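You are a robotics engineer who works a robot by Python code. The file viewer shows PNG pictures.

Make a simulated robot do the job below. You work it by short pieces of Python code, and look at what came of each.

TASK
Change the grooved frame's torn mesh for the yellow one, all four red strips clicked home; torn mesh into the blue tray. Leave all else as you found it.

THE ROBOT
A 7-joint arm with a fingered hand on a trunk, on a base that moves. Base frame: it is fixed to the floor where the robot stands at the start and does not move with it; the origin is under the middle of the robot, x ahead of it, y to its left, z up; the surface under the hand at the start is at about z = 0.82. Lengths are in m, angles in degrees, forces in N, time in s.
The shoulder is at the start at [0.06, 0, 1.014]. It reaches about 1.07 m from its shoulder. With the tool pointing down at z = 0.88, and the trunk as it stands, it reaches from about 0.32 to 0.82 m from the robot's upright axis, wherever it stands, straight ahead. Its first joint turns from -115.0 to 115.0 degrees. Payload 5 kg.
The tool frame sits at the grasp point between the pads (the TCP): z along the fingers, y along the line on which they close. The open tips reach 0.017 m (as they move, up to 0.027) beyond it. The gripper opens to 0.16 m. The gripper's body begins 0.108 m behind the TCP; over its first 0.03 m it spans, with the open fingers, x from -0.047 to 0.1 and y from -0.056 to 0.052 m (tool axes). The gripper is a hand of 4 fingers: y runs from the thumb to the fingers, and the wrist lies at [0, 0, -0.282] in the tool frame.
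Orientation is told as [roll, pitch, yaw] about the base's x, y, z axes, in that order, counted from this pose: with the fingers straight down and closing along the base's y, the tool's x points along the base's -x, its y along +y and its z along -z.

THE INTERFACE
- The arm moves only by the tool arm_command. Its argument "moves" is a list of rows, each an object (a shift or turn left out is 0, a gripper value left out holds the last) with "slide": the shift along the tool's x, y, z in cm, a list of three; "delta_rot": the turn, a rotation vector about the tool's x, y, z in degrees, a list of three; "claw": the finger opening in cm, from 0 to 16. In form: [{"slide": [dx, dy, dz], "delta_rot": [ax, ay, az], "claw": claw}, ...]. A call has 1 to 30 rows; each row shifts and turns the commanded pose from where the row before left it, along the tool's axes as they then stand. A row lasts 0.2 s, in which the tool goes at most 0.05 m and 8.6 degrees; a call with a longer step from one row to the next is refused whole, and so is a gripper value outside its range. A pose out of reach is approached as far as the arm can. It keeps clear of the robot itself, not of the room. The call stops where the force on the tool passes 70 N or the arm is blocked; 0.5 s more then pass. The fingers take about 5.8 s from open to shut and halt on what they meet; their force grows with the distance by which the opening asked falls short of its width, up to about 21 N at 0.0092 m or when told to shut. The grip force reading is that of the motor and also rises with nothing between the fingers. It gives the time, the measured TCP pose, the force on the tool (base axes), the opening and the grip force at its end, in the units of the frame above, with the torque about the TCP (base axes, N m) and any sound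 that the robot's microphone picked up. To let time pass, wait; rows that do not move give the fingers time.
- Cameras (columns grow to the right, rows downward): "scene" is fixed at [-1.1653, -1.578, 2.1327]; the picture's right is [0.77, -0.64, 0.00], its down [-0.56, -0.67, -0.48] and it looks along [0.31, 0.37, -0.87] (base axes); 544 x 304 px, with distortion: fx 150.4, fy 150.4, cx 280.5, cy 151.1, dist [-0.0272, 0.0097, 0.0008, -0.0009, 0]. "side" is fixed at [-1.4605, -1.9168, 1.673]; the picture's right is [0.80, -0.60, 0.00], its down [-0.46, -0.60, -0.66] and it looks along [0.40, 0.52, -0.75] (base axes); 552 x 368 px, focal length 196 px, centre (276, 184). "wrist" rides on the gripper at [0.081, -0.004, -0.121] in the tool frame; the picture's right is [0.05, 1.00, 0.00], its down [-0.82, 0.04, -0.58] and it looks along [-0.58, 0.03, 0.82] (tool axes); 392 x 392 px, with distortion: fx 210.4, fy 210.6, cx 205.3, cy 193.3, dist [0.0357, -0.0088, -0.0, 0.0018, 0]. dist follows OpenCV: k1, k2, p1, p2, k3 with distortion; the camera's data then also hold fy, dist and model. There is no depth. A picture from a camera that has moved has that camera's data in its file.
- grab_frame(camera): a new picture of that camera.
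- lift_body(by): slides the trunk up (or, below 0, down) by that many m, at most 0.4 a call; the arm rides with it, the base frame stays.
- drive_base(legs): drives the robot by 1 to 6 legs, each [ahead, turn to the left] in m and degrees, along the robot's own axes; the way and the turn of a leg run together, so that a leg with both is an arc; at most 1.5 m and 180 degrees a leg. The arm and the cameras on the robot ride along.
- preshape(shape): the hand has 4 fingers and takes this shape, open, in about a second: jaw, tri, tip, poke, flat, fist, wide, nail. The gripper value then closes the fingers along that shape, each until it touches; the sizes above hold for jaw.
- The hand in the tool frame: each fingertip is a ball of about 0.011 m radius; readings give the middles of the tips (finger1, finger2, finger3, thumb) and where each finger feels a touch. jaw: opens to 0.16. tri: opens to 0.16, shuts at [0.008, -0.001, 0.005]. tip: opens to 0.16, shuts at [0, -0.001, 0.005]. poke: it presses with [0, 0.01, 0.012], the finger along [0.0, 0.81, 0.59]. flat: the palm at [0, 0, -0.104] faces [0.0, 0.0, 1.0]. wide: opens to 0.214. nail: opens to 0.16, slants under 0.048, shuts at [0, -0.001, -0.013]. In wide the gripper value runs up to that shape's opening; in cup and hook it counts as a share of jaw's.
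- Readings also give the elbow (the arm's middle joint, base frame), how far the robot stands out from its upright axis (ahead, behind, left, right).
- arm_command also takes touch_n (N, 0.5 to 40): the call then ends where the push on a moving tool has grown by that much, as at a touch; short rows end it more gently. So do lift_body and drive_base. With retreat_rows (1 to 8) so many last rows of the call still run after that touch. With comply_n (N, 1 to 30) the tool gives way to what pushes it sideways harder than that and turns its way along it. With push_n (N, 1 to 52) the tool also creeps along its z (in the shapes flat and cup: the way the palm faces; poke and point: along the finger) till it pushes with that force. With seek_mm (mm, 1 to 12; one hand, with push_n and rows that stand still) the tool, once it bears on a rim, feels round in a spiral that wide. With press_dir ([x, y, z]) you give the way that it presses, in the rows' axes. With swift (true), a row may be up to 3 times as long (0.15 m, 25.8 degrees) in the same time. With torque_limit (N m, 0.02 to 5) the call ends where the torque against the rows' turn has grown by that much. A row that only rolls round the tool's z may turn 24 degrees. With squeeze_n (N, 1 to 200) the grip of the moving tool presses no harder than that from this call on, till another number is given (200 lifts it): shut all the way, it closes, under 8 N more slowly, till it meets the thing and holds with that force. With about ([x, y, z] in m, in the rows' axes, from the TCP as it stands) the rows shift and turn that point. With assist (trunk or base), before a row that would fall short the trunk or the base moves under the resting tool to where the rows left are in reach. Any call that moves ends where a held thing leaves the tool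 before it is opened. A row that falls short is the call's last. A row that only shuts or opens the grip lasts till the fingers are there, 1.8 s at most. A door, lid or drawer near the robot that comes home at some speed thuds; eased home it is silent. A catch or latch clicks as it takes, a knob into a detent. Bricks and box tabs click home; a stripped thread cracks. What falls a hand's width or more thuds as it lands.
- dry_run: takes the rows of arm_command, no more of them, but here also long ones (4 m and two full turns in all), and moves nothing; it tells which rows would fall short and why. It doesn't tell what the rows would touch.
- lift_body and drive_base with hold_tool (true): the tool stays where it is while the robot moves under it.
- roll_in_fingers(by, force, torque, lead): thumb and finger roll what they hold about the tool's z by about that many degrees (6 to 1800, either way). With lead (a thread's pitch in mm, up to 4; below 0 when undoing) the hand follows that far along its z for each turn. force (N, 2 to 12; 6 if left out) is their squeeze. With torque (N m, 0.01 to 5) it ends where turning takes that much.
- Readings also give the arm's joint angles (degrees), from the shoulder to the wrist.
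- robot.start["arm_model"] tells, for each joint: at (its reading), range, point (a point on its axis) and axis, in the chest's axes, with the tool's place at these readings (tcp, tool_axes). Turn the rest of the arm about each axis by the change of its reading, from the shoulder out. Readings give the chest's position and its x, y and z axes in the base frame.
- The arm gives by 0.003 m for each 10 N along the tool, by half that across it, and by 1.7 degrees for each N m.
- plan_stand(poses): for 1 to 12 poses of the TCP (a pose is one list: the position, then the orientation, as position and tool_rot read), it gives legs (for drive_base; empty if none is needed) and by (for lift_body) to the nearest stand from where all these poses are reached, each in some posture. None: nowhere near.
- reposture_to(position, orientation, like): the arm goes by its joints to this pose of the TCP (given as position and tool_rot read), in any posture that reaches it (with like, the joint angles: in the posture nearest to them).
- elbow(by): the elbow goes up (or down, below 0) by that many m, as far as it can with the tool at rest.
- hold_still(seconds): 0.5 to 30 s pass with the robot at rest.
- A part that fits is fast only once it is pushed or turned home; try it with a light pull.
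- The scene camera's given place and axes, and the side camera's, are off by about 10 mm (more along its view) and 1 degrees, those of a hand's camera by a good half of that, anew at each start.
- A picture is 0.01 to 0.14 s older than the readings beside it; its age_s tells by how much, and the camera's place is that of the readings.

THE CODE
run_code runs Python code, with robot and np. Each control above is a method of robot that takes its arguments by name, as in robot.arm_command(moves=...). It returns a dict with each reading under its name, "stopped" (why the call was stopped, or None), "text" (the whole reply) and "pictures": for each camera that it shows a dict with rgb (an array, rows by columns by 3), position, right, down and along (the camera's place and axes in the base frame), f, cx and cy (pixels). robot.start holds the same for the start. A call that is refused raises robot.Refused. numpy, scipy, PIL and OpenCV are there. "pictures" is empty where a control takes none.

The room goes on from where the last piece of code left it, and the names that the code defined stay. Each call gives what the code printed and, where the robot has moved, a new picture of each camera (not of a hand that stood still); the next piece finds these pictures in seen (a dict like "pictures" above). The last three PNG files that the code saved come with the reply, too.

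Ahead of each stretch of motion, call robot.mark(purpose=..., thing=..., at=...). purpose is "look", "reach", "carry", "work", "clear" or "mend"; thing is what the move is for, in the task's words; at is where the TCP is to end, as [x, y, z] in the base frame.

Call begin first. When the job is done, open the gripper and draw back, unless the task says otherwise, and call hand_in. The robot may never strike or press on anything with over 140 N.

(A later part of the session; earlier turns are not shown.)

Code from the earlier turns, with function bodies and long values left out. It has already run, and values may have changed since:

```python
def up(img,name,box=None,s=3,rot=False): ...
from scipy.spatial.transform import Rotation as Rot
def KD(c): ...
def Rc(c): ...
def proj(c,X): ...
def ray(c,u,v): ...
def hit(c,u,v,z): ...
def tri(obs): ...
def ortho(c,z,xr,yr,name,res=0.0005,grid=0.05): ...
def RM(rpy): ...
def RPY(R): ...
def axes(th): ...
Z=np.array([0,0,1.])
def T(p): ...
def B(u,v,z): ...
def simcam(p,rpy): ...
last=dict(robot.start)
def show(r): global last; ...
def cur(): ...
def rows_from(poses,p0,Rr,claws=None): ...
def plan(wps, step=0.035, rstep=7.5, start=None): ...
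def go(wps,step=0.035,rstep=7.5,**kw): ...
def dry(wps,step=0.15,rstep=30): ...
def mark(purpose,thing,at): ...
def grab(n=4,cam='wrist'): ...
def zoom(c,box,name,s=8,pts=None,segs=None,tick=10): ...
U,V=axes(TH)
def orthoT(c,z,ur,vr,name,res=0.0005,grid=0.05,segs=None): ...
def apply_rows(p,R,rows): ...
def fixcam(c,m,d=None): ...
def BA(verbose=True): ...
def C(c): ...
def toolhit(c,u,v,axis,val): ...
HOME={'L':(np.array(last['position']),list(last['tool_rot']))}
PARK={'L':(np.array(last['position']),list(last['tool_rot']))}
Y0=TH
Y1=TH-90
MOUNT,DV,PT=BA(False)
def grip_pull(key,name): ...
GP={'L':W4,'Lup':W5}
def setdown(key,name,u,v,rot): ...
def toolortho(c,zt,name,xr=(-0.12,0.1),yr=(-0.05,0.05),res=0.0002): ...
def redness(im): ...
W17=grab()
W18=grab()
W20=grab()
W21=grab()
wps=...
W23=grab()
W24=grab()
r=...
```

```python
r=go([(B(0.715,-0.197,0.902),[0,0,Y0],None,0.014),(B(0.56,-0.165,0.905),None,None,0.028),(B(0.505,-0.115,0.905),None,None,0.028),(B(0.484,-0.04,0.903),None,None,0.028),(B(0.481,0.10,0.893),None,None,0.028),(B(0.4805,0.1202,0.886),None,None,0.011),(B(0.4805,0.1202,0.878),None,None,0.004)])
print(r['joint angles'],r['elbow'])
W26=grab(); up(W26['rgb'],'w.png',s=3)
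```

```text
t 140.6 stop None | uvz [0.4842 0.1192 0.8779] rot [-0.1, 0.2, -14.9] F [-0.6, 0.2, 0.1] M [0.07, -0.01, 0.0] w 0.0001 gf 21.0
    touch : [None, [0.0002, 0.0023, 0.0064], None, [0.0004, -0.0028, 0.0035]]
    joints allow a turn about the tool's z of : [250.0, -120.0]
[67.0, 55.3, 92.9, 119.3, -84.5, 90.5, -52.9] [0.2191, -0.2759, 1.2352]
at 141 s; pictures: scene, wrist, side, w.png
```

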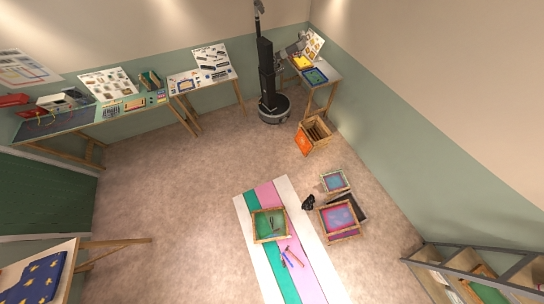

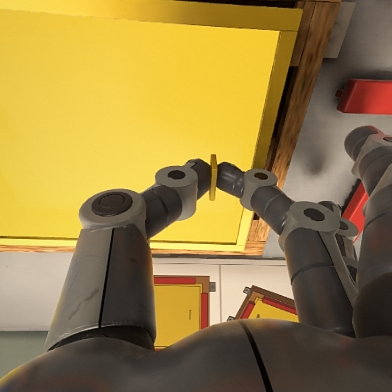

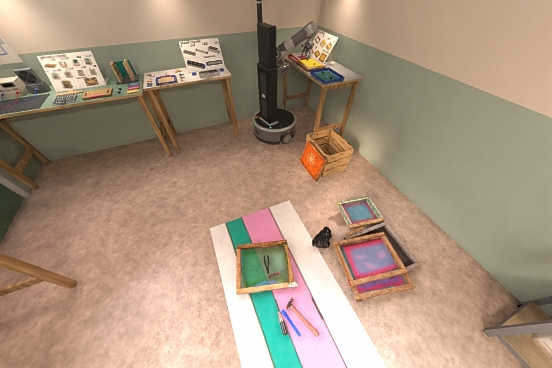

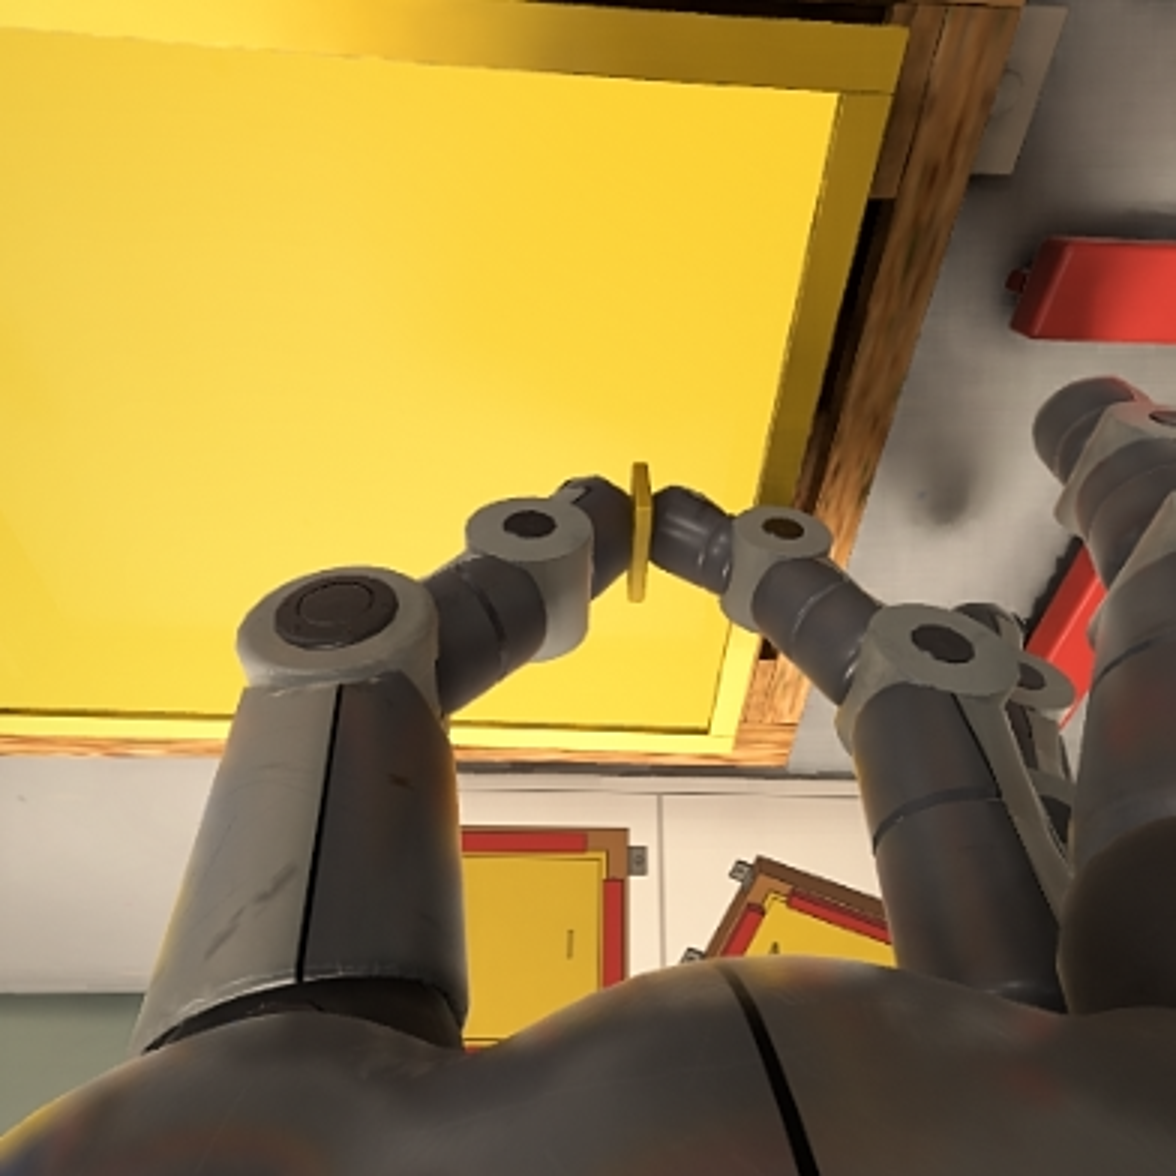

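```python
from scipy.ndimage import map_coordinates, gaussian_filter1d
def sample(c,X):
    uv=proj(c,X.reshape(-1,3)); im=c['rgb'].astype(float)
    return np.stack([map_coordinates(im[...,k],[uv[:,1],uv[:,0]],order=1,mode='nearest') for k in range(3)],-1).reshape(X.shape[:-1]+(3,))
def edge(c,axis,val,rng,z,w=0.004,chroma=False):
    # axis 'u': edge at u=val, running along v in rng
    s=np.arange(-w,w,0.0001); t=np.linspace(*rng,25)
    A,Tt=np.meshgrid(val+s,t,indexing='ij')
    X=(A[...,None]*U+Tt[...,None]*V if axis=='u' else Tt[...,None]*U+A[...,None]*V)+z*Z
    pr=sample(C(c),X).mean(1)
    if chroma: pr=pr/pr.sum(1,keepdims=True)
    g=np.linalg.norm(gaussian_filter1d(pr,4,axis=0,order=1),axis=1)
    return round(float(val+s[np.argmax(g)]),4)
def frame_edges(c):
    print(' frame far u @v.14-.17, @v.05-.1, @v-.06..-.03:',edge(c,'u',0.601,(0.14,0.17),0.8465),edge(c,'u',0.601,(0.06,0.1),0.8465),edge(c,'u',0.601,(-0.08,-0.04),0.8465))
    print(' frame left v @u.42-.45, @u.575-.595:',edge(c,'v',0.1853,(0.42,0.45),0.8465),edge(c,'v',0.1853,(0.58,0.595),0.8465))
    print(' left groove ends u:',edge(c,'u',0.416,(0.168,0.170),0.8465),edge(c,'u',0.546,(0.168,0.170),0.8465))
def mesh_edges(c):
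    p=T(c['tp']); z=p[2]-0.020; u,v=p[:2]
    print(' mesh far u:',edge(c,'u',u+0.095,(v+0.01,v+0.035),z),edge(c,'u',u+0.095,(v-0.05,v-0.02),z),edge(c,'u',u+0.095,(v-0.19,v-0.15),z))
    print(' mesh near u:',edge(c,'u',u-0.095,(v+0.01,v+0.035),z),edge(c,'u',u-0.095,(v-0.03,v-0.01),z))
    print(' mesh left v:',edge(c,'v',v+0.039,(u-0.09,u-0.07),z),edge(c,'v',v+0.039,(u+0.07,u+0.09),z))
for c in (W18,W26):
    print(T(c['tp']),RPY(c['tR'])); frame_edges(c); mesh_edges(c)
print('W17');frame_edges(W17)
print('W20');mesh_edges(W20);print(T(W20['tp']))
orthoT(C(W26),0.8465,(0.37,0.62),(-0.11,0.2),'a.png',res=0.00027,grid=0.02)
orthoT(C(W18),0.8465,(0.37,0.62),(-0.11,0.2),'b.png',res=0.00027,grid=0.02);
```

```text
[0.48113921 0.12098723 0.8664    ] [  0.   -0.1 -14.7]
 frame far u @v.14-.17, @v.05-.1, @v-.06..-.03: 0.6005 0.6006 0.6019
 frame left v @u.42-.45, @u.575-.595: 0.1852 0.1857
 left groove ends u: 0.4155 0.5467
 mesh far u: 0.5772 0.5776 0.5784
 mesh near u: 0.3852 0.3869
 mesh left v: 0.1616 0.1618
[0.48418866 0.11919813 0.8779    ] [ -0.1   0.2 -14.9]
 frame far u @v.14-.17, @v.05-.1, @v-.06..-.03: 0.5987 0.5994 0.6003
 frame left v @u.42-.45, @u.575-.595: 0.1856 0.1863
 left groove ends u: 0.4145 0.5449
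 mesh far u: 0.5787 0.5777 0.5764
 mesh near u: 0.3891 0.389
 mesh left v: 0.1615 0.1604
W17
 frame far u @v.14-.17, @v.05-.1, @v-.06..-.03: 0.6042 0.6006 0.6013
 frame left v @u.42-.45, @u.575-.595: 0.1854 0.1867
 left groove ends u: 0.4157 0.5457
W20
 mesh far u: 0.5865 0.5864 0.5859
 mesh near u: 0.3933 0.3938
 mesh left v: -0.1956 -0.1947
[ 0.48829959 -0.23696648  0.8921    ]
at 141 s; pictures: a.png, b.png
```

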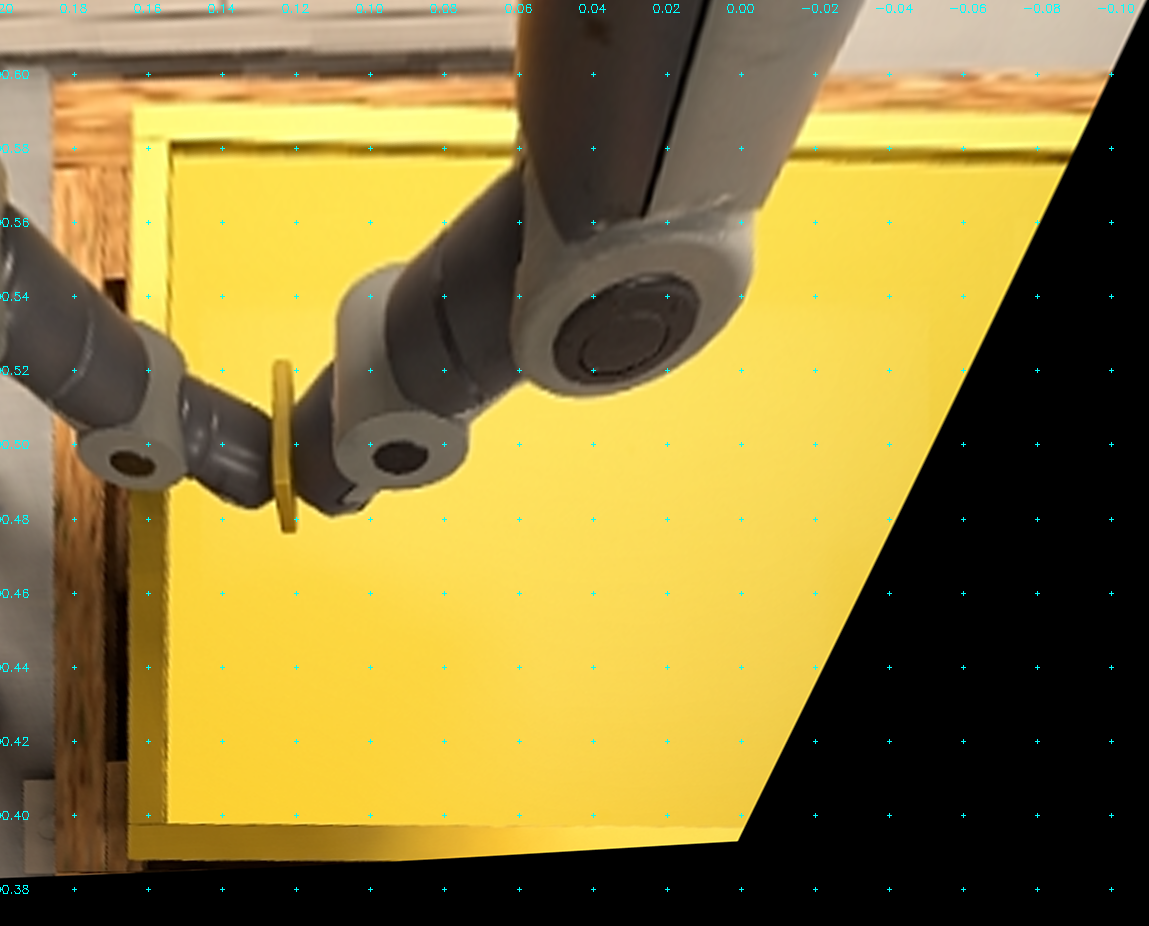

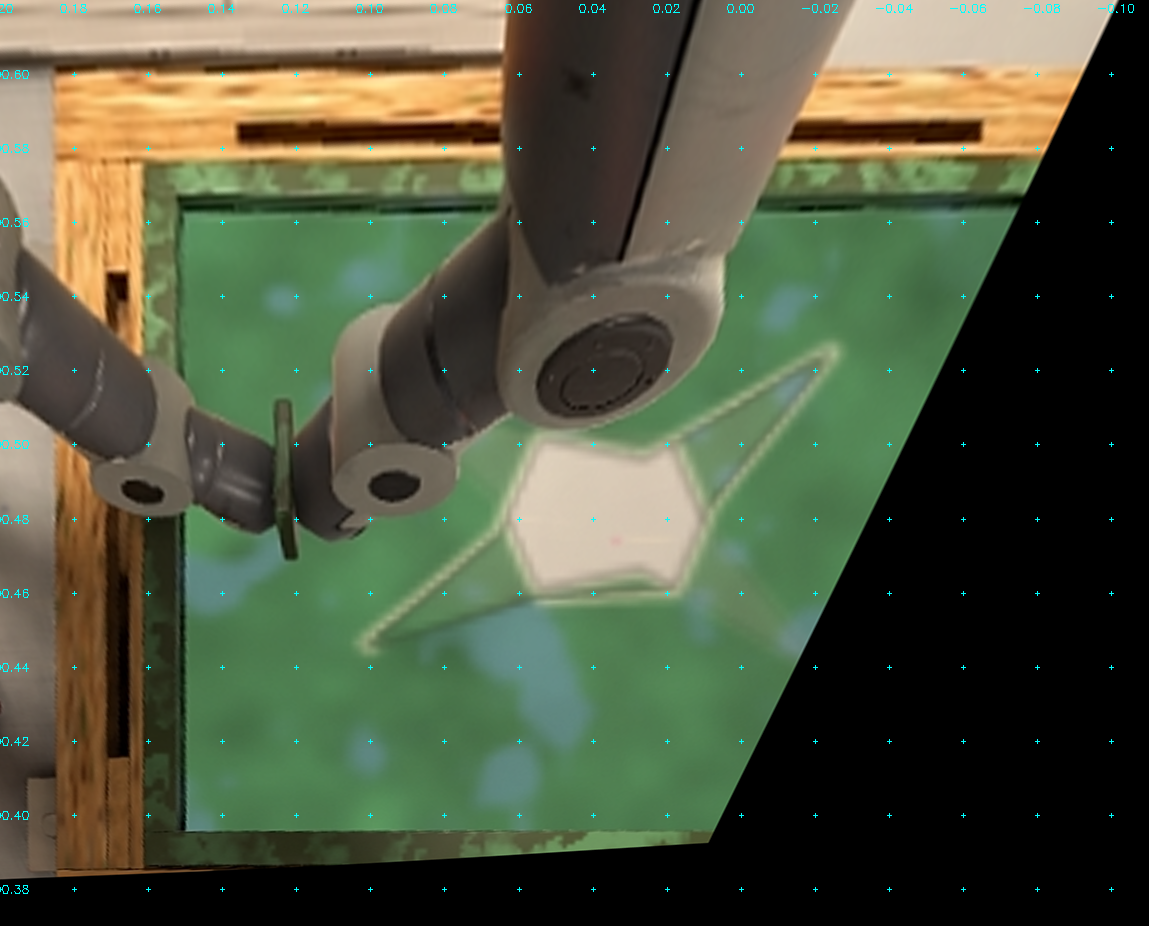

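```python
r=go([(B(0.4805,0.1193,0.8738),[0,0,-14.15],None,0.002)])
W27=grab(); frame_edges(W27); mesh_edges(W27)
orthoT(C(W27),0.8465,(0.37,0.62),(-0.11,0.2),'a.png',res=0.00027,grid=0.02);
```

```text
t 141.7 stop None | uvz [0.4797 0.1202 0.8737] rot [0.2, 0.1, -13.8] F [0.7, 0.2, -0.8] M [0.08, 0.0, -0.01] w 0.0001 gf 21.3
    touch : [None, [-0.0002, 0.0018, 0.006], None, [0.0, -0.0028, 0.0039]]
    joints allow a turn about the tool's z of : [250.0, -120.0]
 frame far u @v.14-.17, @v.05-.1, @v-.06..-.03: 0.5981 0.5983 0.6
 frame left v @u.42-.45, @u.575-.595: 0.1849 0.1856
 left groove ends u: 0.4141 0.5444
 mesh far u: 0.5742 0.5743 0.5753
 mesh near u: 0.3851 0.3859
 mesh left v: 0.1602 0.1621
at 142 s; pictures: scene, wrist, side, a.png
```

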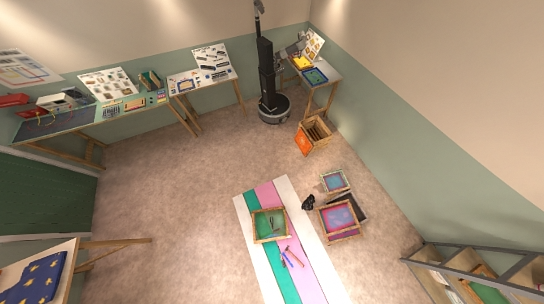

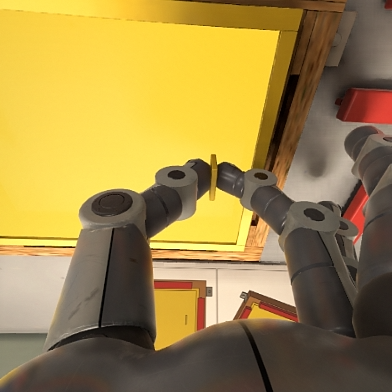

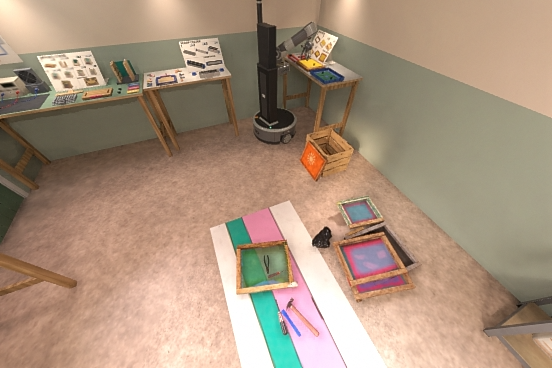

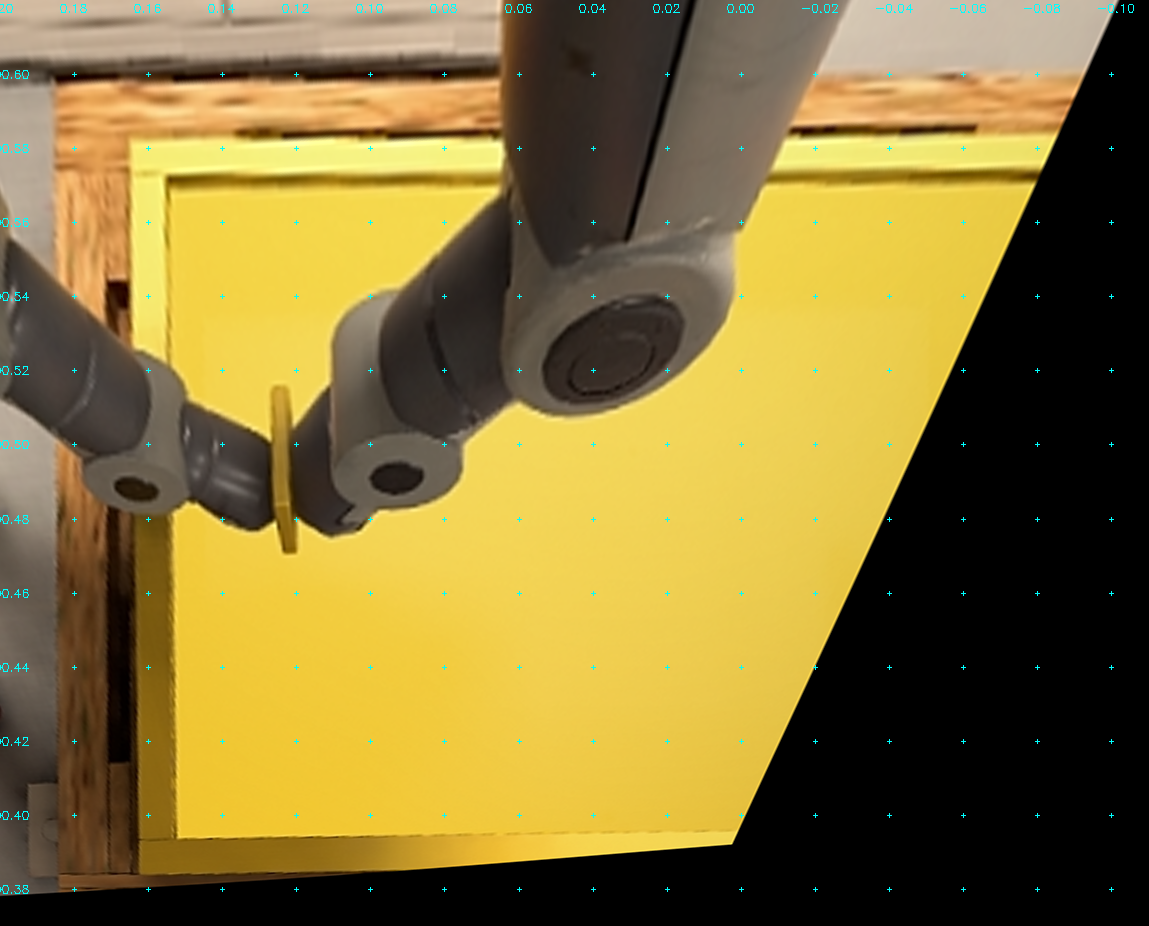

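```python
r=go([(B(0.4796,0.1194,0.8725),[0.1,0.0,-14.1],None,0.001),(B(0.4796,0.1194,0.8635),[0.1,0.0,-14.1],None,0.0008)],touch_n=3)
W28=grab(); frame_edges(W28); mesh_edges(W28)
orthoT(C(W28),0.8465,(0.37,0.62),(-0.11,0.2),'a.png',res=0.00027,grid=0.02);
```

```text
t 144.8 stop stopped in row 13: the force on the tool changed by as much as was asked; the commanded pose now lies on the row's line, as far along as the tool got | uvz [0.4804 0.119  0.866 ] rot [0.0, -0.3, -14.2] F [-0.6, -0.4, 1.0] M [-0.03, 0.0, 0.0] w 0.0001 gf 20.4
    touch : [None, [0.0004, 0.0025, 0.0054], None, [0.0013, -0.004, 0.006]]
    joints allow a turn about the tool's z of : [250.0, -120.0]
    stopped in row 13 : the force on the tool changed by as much as was asked; the commanded pose now lies on the row's line, as far along as the tool got
 frame far u @v.14-.17, @v.05-.1, @v-.06..-.03: 0.5999 0.6003 0.6014
 frame left v @u.42-.45, @u.575-.595: 0.186 0.1864
 left groove ends u: 0.4153 0.5459
 mesh far u: 0.5753 0.5758 0.5769
 mesh near u: 0.386 0.3861
 mesh left v: 0.1604 0.161
at 145 s; pictures: scene, wrist, side, a.png
```

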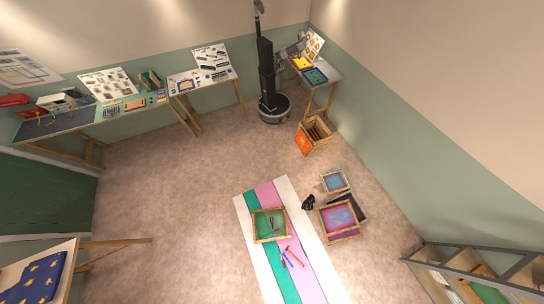

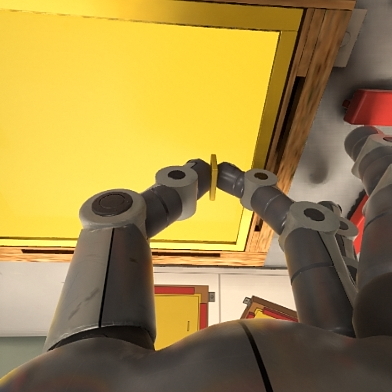

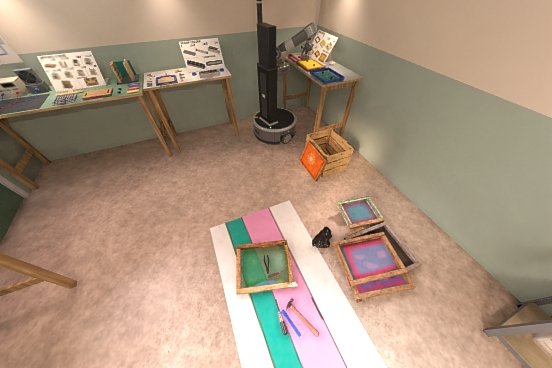

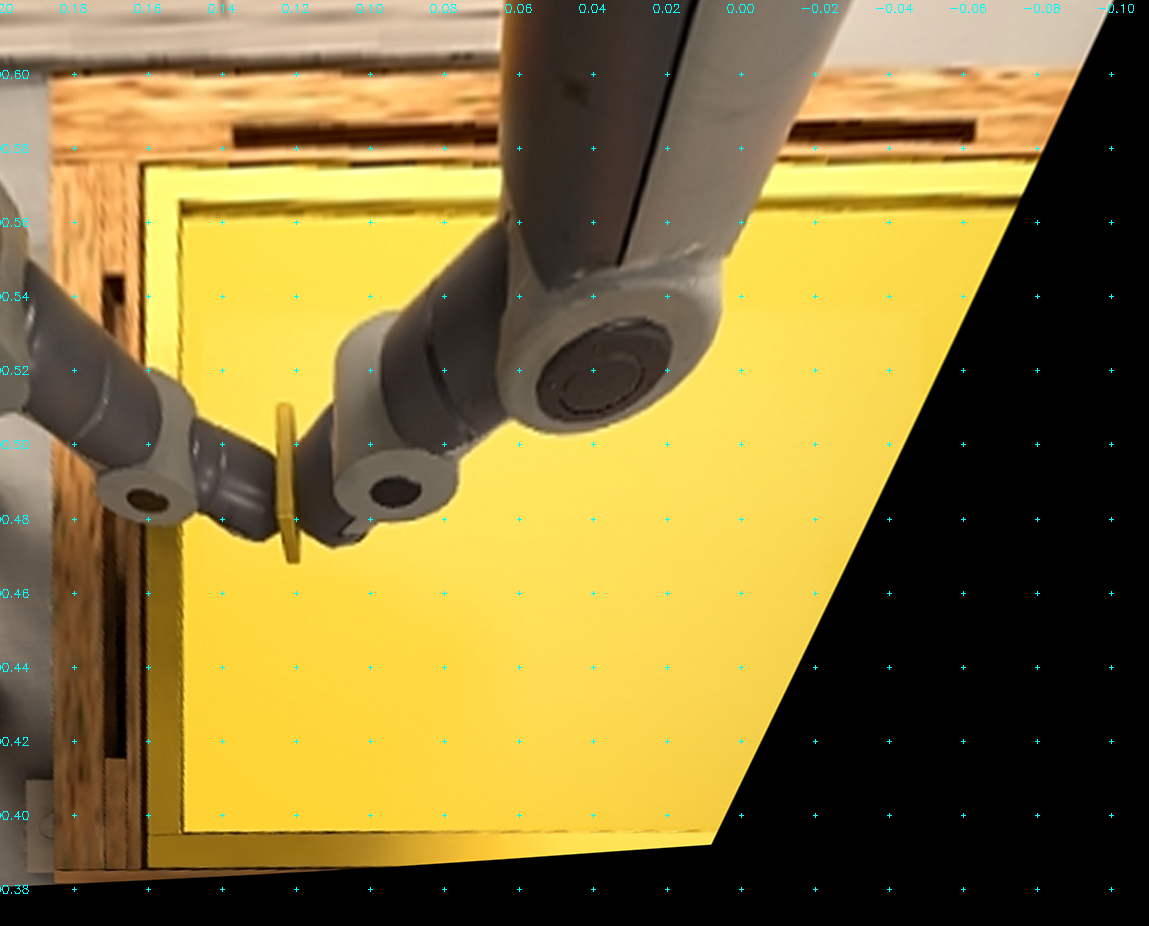

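```python
mark('clear','yellow mesh',B(0.48,0.119,0.905))
r=show(robot.arm_command(moves=[{'claw':1.8}]))
r=go([(B(0.4804,0.119,0.907),[0,0,Y0],None,0.014)])
W29=grab(); orthoT(C(W29),0.8465,(0.37,0.62),(-0.12,0.2),'b.png',res=0.00027,grid=0.02);
pF=T(PARK['F'][0]); print(PARK,HOME)
mark('reach','far long red strip',PARK['F'][0])
r=show(robot.preshape(shape='jaw'))
r=go([(B(0.436,0.30,0.895),[0,0,Y1+5],3.2,0.009),(B(pF[0],pF[1],0.868),[0.1,0.1,-104.8],None,0.011)])
W30=grab(); up(W30['rgb'],'w.png',s=2.5)
```

```text
t 146.3 stop None | uvz [0.4805 0.1188 0.8658] rot [-0.1, -0.4, -14.3] F [0.5, 0.1, -1.4] M [0.01, 0.01, 0.01] w 0.0192 gf 12.4
    mean force : [-0.04, 0.12, 1.48]
    joints allow a turn about the tool's z of : [250.0, -120.0]
t 147.6 stop None | uvz [0.4798 0.1185 0.9073] rot [0.1, 0.1, -14.6] F [0.8, 0.1, -0.7] M [-0.02, -0.02, 0.01] w 0.0188 gf 0.0
    joints allow a turn about the tool's z of : [250.0, -110.0]
{'L': (array([0.6209, 0.2109, 0.8447]), [-0.1, -0.2, -14.7]), 'F': (array([0.499 , 0.1967, 0.8453]), [0.1, 0.2, -105.0]), 'R': (array([0.6024, 0.132 , 0.8456]), [0.1, 0.0, 165.3]), 'N': (array([0.4378, 0.2125, 0.8459]), [0.1, 0.0, -104.7])} {'L': (array([0.5092, 0.0419, 0.8662]), [-0.1, 0.0, -14.8]), 'F': (array([ 0.5764, -0.1142,  0.8658]), [0.1, 0.1, -104.4]), 'R': (array([ 0.4427, -0.2175,  0.866 ]), [0.0, 0.0, 165.4]), 'N': (array([ 0.3764, -0.0633,  0.8659]), [-0.1, -0.3, -104.6]), 'M': (array([ 0.4731, -0.0874,  0.8603]), [-0.2, 0.2, -14.6])}
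t 148.5 stop None | uvz [0.4798 0.1185 0.9073] rot [0.1, 0.1, -14.6] F [-0.1, 0.2, 0.3] M [0.02, -0.02, -0.01] w 0.1589 gf 0.0
t 153.8 stop None | uvz [0.431  0.3176 0.8669] rot [0.0, -0.1, -104.8] F [0.1, 0.1, 0.3] M [-0.01, -0.06, 0.04] w 0.032 gf 0.0
    joints allow a turn about the tool's z of : [130.0, -230.0]
at 154 s; pictures: scene, wrist, side, b.png, w.png
```

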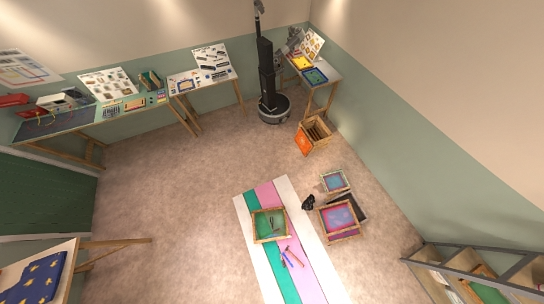

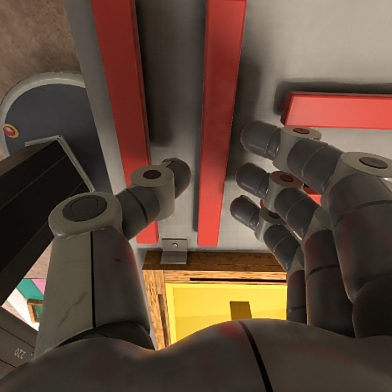

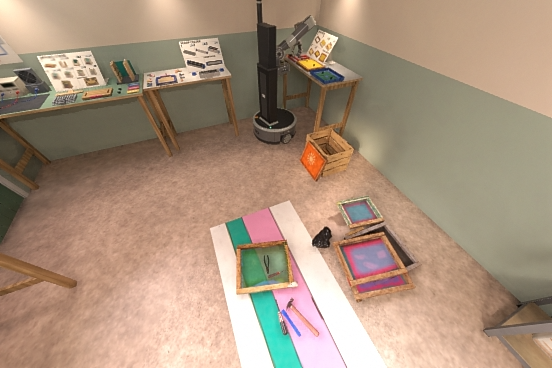

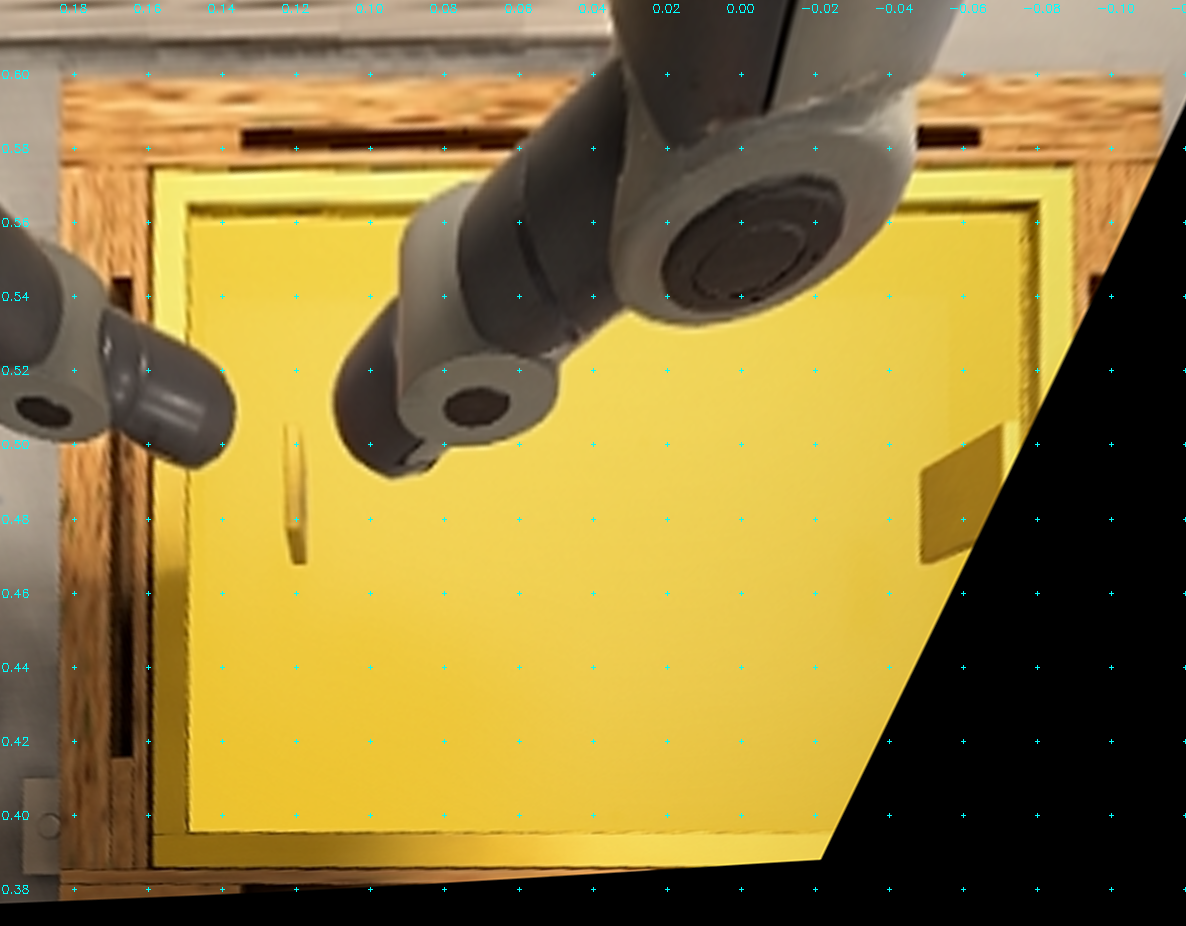

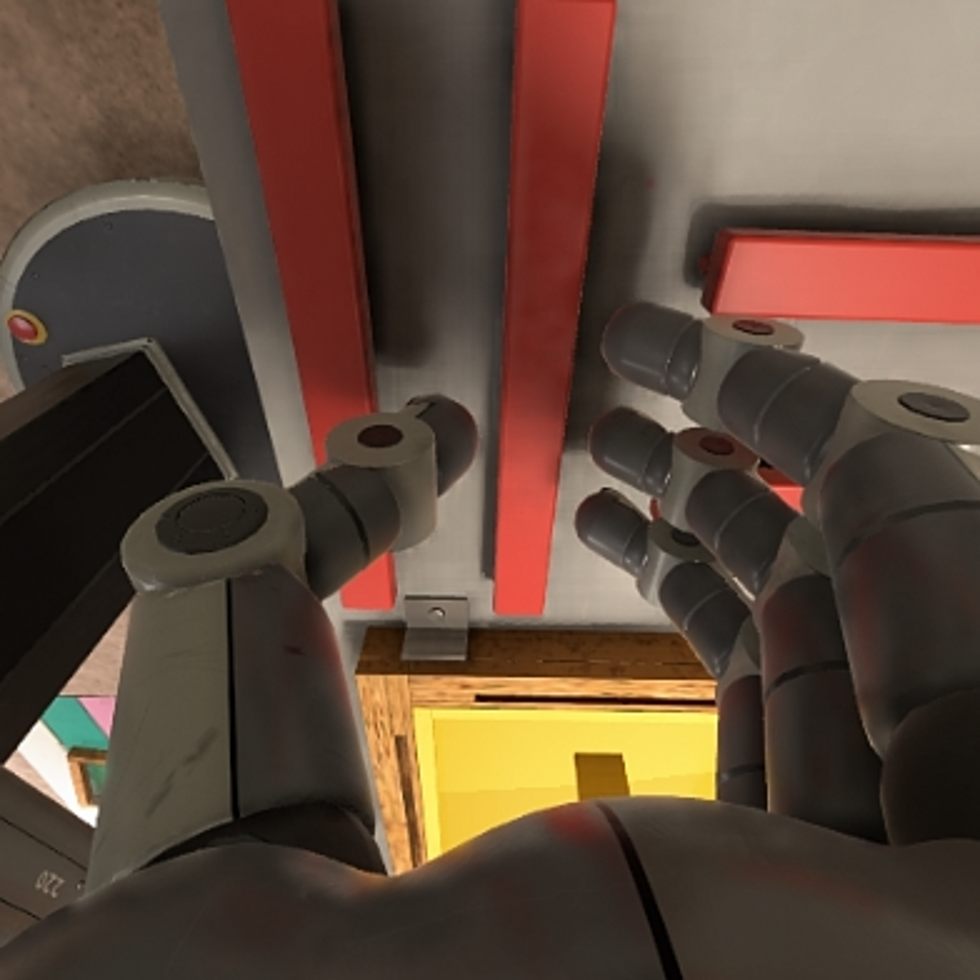

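```python
def tedge(c,axis,val,rng,zt,w=0.005,sign=0):
    s=np.arange(-w,w,0.0001); t=np.linspace(*rng,25)
    A,Tt=np.meshgrid(val+s,t,indexing='ij')
    P_=np.stack([A,Tt,np.full(A.shape,zt)] if axis=='x' else [Tt,A,np.full(A.shape,zt)],-1)
    pr=sample(C(c),c['tp']+P_@c['tR'].T).mean(1)
    red=(pr[:,0]-2*pr[:,1]+pr[:,2])/(pr.sum(1)+25)
    g=gaussian_filter1d(red,4,order=1)*sign
    return float(val+s[np.argmax(g)])
def strip_in_hand(c,L,zt=0.008,xs=((0.045,0.06),(-0.06,-0.045))):
    out=[]
    for rng in xs:
        a=tedge(c,'y',-0.011,rng,zt,sign=1); b=tedge(c,'y',0.010,rng,zt,sign=-1); out+= [round((a+b)/2*1000,2),round((b-a)*1000,1)]
    e=tedge(c,'x',-L/2,(-0.006,0.005),zt,w=0.008,sign=1)
    out.append(round(e*1000,1))
    if L<0.15 or zt>0.025: out.append(round(tedge(c,'x',L/2,(0.003,0.007),zt,w=0.008,sign=-1)*1000,1))
    return out
LEN={'F':0.198,'N':0.198,'L':0.128,'R':0.128}
for k in GP: print(k,strip_in_hand(GP[k],LEN[k[0]]))
print('now',strip_in_hand(W30,0.198,0.008+0.8669-0.8452))
r=go([(B(pF[0],pF[1],0.858),[0.1,0.1,-104.8],None,0.005),(B(pF[0],pF[1],0.8455),[0.1,0.1,-104.8],None,0.004)])
c=grab(); print(strip_in_hand(c,0.198,0.008+r['position'][2]-0.8452))
```

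```text
L [-0.45, 23.5, -0.1, 22.0, -62.9, 66.9]
Lup [2.25, 23.3, 2.15, 21.9, -63.2, 66.4]
F [-1.25, 22.1, -1.3, 22.2, -100.2]
Fup [-2.05, 22.1, -1.7, 22.0, -98.9]
Fdown [-1.6, 22.2, -1.75, 22.3, -102.1]
Frel [-1.2, 22.4, -1.5, 22.2, -102.4]
R [-1.4, 21.8, -2.05, 21.5, -65.0, 64.1]
Rup [0.65, 21.9, 0.15, 21.5, -67.8, 62.1]
Rdown [1.75, 22.1, 1.35, 20.9, -65.4, 62.2]
Rrel [2.05, 22.1, 1.95, 20.9, -65.9, 62.1]
N [-1.55, 22.3, -1.2, 22.2, -98.1]
Nup [-1.0, 22.4, -1.3, 22.6, -96.8]
Ndown [-0.45, 22.7, -1.95, 22.5, -102.5]
Nrel [-0.45, 22.7, -1.75, 22.3, -102.5]
now [3.25, 22.1, 2.7, 22.2, -99.9, 93.9]
t 155.4 stop None | uvz [0.4357 0.3158 0.8464] rot [0.1, 0.4, -104.8] F [0.6, -0.9, 0.1] M [0.0, 0.01, 0.02] w 0.032 gf 0.2
    joints allow a turn about the tool's z of : [140.0, -230.0]
[-2.9, 22.0, -2.85, 22.5, -103.1]
at 155 s; pictures: scene, wrist, side
```

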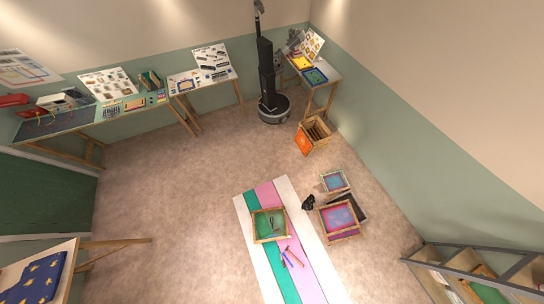

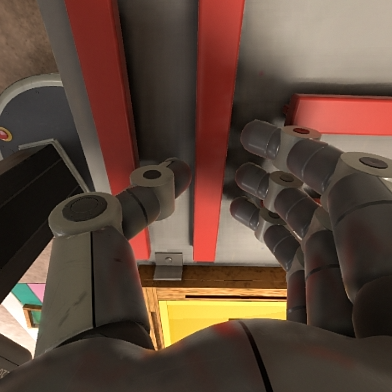

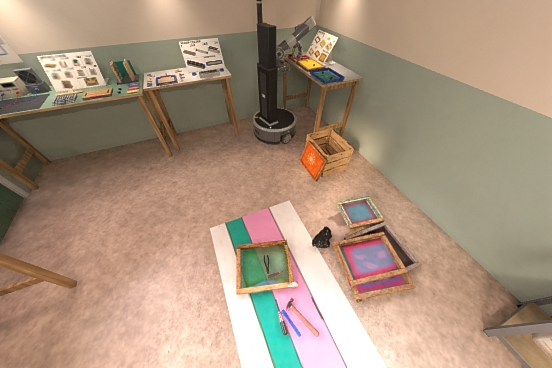

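```python
allv={**{k:v for k,v in globals().items() if k[0]=='W' and k[1:].isdigit()},**GP,'now':c}
offs=[];rots=[]
for k,v in allv.items():
    o=v['tR'].T@(v['position']-v['tp']); M=Rc(v)@v['tR']; offs.append(o); rots.append(M)
offs=np.array(offs); print(offs.mean(0),offs.std(0))
Rm=Rot.from_matrix(np.array(rots)).mean(); print(np.degrees((Rot.from_matrix(np.array(rots))*Rm.inv()).as_rotvec()).std(0))
for k,o in zip(allv,offs): print(k,((o-offs.mean(0))*1000).round(1),end='; ')
print()
# pictures that came with the move itself
pc=last['pictures']['wrist']; print(RM(last['tool_rot']).T@(pc['position']-np.array(last['position'])))
print([robot.grab_frame(camera='wrist')['pictures']['wrist']['position'] for i in range(3)],pc['position'])
```

```text
[ 0.08093628 -0.00435806 -0.12153593] [0.00081176 0.00086486 0.00067124]
[0.08784946 0.07464263 0.06502825]
W0 [ 0.6  0.4 -0.4]; W1 [ 0.1 -1.3 -0.3]; W2 [-1.8  0.2  1.5]; W3 [ 0.6 -0.4 -0.5]; W4 [ 0.8 -0.6 -0.4]; W5 [ 0.2  1.7 -0.4]; W6 [-1.3 -0.6 -1. ]; W7 [-1.3 -0.7 -1. ]; W8 [-0.6 -0.1  0.4]; W9 [-0.8 -0.3 -0.1]; W10 [ 0.9 -1.1 -0.4]; W11 [-0.7  0.3 -0.2]; W12 [-0.2  0.6  0.3]; W13 [-0.4  0.3 -1.2]; W14 [ 0.3 -0.8  0.1]; W15 [0.  0.4 0.3]; W16 [ 1.1  1.3 -0.4]; W17 [ 0.7  0.3 -0.6]; W18 [ 0.7 -0.3 -0. ]; W19 [ 0.5 -0.1  0.5]; W20 [0.7 0.8 0.6]; W21 [ 0.3 -0.9  0.5]; W22 [-0.7 -1.1  0.8]; W23 [0.7 0.8 0.9]; W24 [ 1.1 -0.8  1.2]; W25 [-1.6  0.6  0.2]; W26 [2.  1.2 0.7]; W27 [0.4 0.7 0.5]; W28 [1.  1.6 0. ]; W29 [ 0.  -0.4  1.3]; W30 [0.7 1.3 0.3]; L [ 0.8 -0.6 -0.4]; Lup [ 0.2  1.7 -0.4]; F [-0.1 -0.2 -0.5]; Fup [-0.6 -0.6  0.5]; Fdown [-0.7 -1.1 -0.1]; Frel [-0.9 -0.9 -0.4]; R [ 1.1 -2.  -0.3]; Rup [-0.5 -0.1 -1.3]; Rdown [-0.7  1.   0.8]; Rrel [-0.7  0.9  0.9]; N [-0.1 -0.5  0.2]; Nup [-0.2  0.2  0.1]; Ndown [-0.9  0.  -1.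 ]; Nrel [-1.  -0.1 -1. ]; now [ 0.2 -0.9 -0.7]; 
Traceback (most recent call last):
  File "code53", line 11, in <module>
    pc=last['pictures']['wrist']; print(RM(last['tool_rot']).T@(pc['position']-np.array(last['position'])))
       ~~~~~~~~~~~~~~~~^^^^^^^^^
KeyError: 'wrist'
at 155 s; pictures: none, as the robot has not moved
```

```python
CAMO=offs.mean(0); CAMR=Rm.as_matrix()
def C(c):
    c2=dict(c); c2['position']=c['tp']+c['tR']@CAMO; c2['right'],c2['down'],c2['along']=CAMR@c['tR'].T
    return fixcam(c2,MOUNT)
def tp_cam(c): return T(c['position']-c['tR']@CAMO).round(4)
for k in GP: print(k,strip_in_hand(GP[k],LEN[k[0]]),T(GP[k]['tp']).round(4),tp_cam(GP[k]))
print('now',strip_in_hand(c,0.198,0.0085),T(c['tp']).round(4),tp_cam(c))
```

```text
L [0.3, 23.4, 0.55, 21.9, -62.8, 66.4] [0.4822 0.1689 0.8662] [0.4814 0.1683 0.8666]
Lup [0.4, 23.2, 0.4, 21.8, -62.8, 66.3] [0.4826 0.1676 0.8722] [0.4824 0.1693 0.8726]
F [-0.7, 22.0, -0.7, 22.0, -99.1] [0.5866 0.0348 0.8658] [0.5863 0.0347 0.8663]
Fup [-1.2, 22.2, -0.65, 22.1, -99.6] [0.5869 0.0356 0.8745] [0.5863 0.035  0.874 ]
Fdown [-0.5, 22.2, -0.75, 22.3, -100.6] [0.4333 0.3161 0.8453] [0.4322 0.3155 0.8454]
Frel [-0.2, 22.4, -0.35, 22.1, -101.0] [0.4333 0.3161 0.845 ] [0.4324 0.3153 0.8454]
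R [1.0, 21.8, 0.2, 21.6, -65.6, 63.0] [ 0.4832 -0.0989  0.866 ] [ 0.4843 -0.0969  0.8663]
Rup [0.65, 21.7, 0.25, 21.1, -65.4, 62.9] [ 0.4841 -0.0978  0.874 ] [ 0.4836 -0.0977  0.8753]
Rdown [0.7, 22.2, 0.25, 21.1, -65.9, 62.7] [0.5497 0.2796 0.8456] [0.549  0.2786 0.8448]
Rrel [1.05, 22.3, 0.85, 21.1, -66.3, 62.6] [0.5498 0.2796 0.8454] [0.549  0.2787 0.8445]
N [-1.05, 22.3, -0.6, 22.2, -97.9] [0.3802 0.0336 0.8659] [0.3797 0.0335 0.8657]
Nup [-0.8, 22.4, -0.9, 22.6, -96.4] [0.3789 0.0334 0.8742] [0.3791 0.0332 0.8741]
Ndown [-0.15, 22.5, -1.65, 22.3, -100.1] [0.3701 0.316  0.8459] [0.3701 0.3151 0.8469]
Nrel [-0.1, 22.6, -1.3, 22.2, -100.3] [0.3702 0.316  0.8458] [0.3701 0.315  0.8468]
now [-2.25, 21.7, -2.1, 22.2, -101.2] [0.4357 0.3158 0.8464] [0.4347 0.316  0.8471]
at 155 s; pictures: none, as the robot has not moved
```

```python
def nudge(d,rot=(0,0,0),n=1,claw=None,**kw):
    row={'slide':[x/10/n for x in d],'delta_rot':[x/n for x in rot]}
    if claw is not None: row['claw']=claw
    return show(robot.arm_command(moves=[row]*n,**kw))
r=nudge([0,-1.8,1.0],rot=(0.2,0,0),claw=2.7)
c=grab(); m=strip_in_hand(c,0.198); print(m,tp_cam(c))
if abs((m[0]+m[2])/2+0.3)<0.8:
    r=show(robot.arm_command(moves=[{'claw':0},{}]))
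    c=grab(); GP['F2']=c; print(strip_in_hand(c,0.198),tp_cam(c)); zoom(c,(120,0,320,290),'a.png',s=4,tick=20)
```

```text
t 156.1 stop None | uvz [0.4325 0.3147 0.8449] rot [0.2, 0.4, -104.8] F [0.7, 0.3, 0.2] M [-0.01, -0.03, 0.01] w 0.0291 gf 0.1
    joints allow a turn about the tool's z of : [140.0, -230.0]
[0.7, 22.4, 0.5, 22.4, -101.7] [0.4327 0.316  0.8448]
at 156 s; pictures: scene, wrist, side
```

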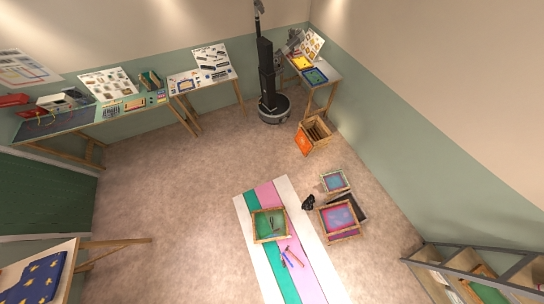

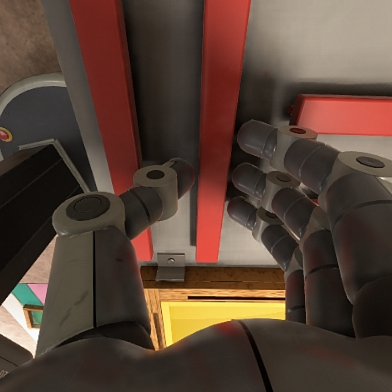

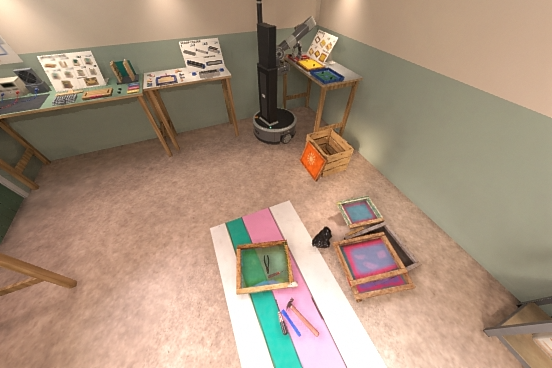

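```python
r=show(robot.arm_command(moves=[{'slide':[0,0.03,-0.06],'claw':0},{'claw':0},{},{}]))
c=grab(); GP['F2']=c; print(strip_in_hand(c,0.198),tp_cam(c)); zoom(c,(120,0,320,290),'a.png',s=4,tick=20)
zoom(c,(180,235,230,275),'b.png',s=14,tick=5);zoom(GP['Fdown'],(180,235,230,275),'c.png',s=14,tick=5)
```

```text
t 157.8 stop None | uvz [0.4342 0.3145 0.8466] rot [0.2, 0.4, -104.8] F [-0.6, 0.5, -0.3] M [-0.01, 0.0, 0.01] w 0.017 gf 20.8
    mean force : [-0.25, 0.03, 0.2]
    touch : [[0.0304, 0.01, 0.006], [-0.0006, 0.0102, 0.0057], [-0.0303, 0.01, 0.0069], [-0.0002, -0.0112, 0.0063]]
    joints allow a turn about the tool's z of : [140.0, -230.0]
[0.5, 22.4, -0.65, 22.5, -101.6] [0.4338 0.3159 0.8464]
at 158 s; pictures: scene, wrist, side, a.png, b.png, c.png
```

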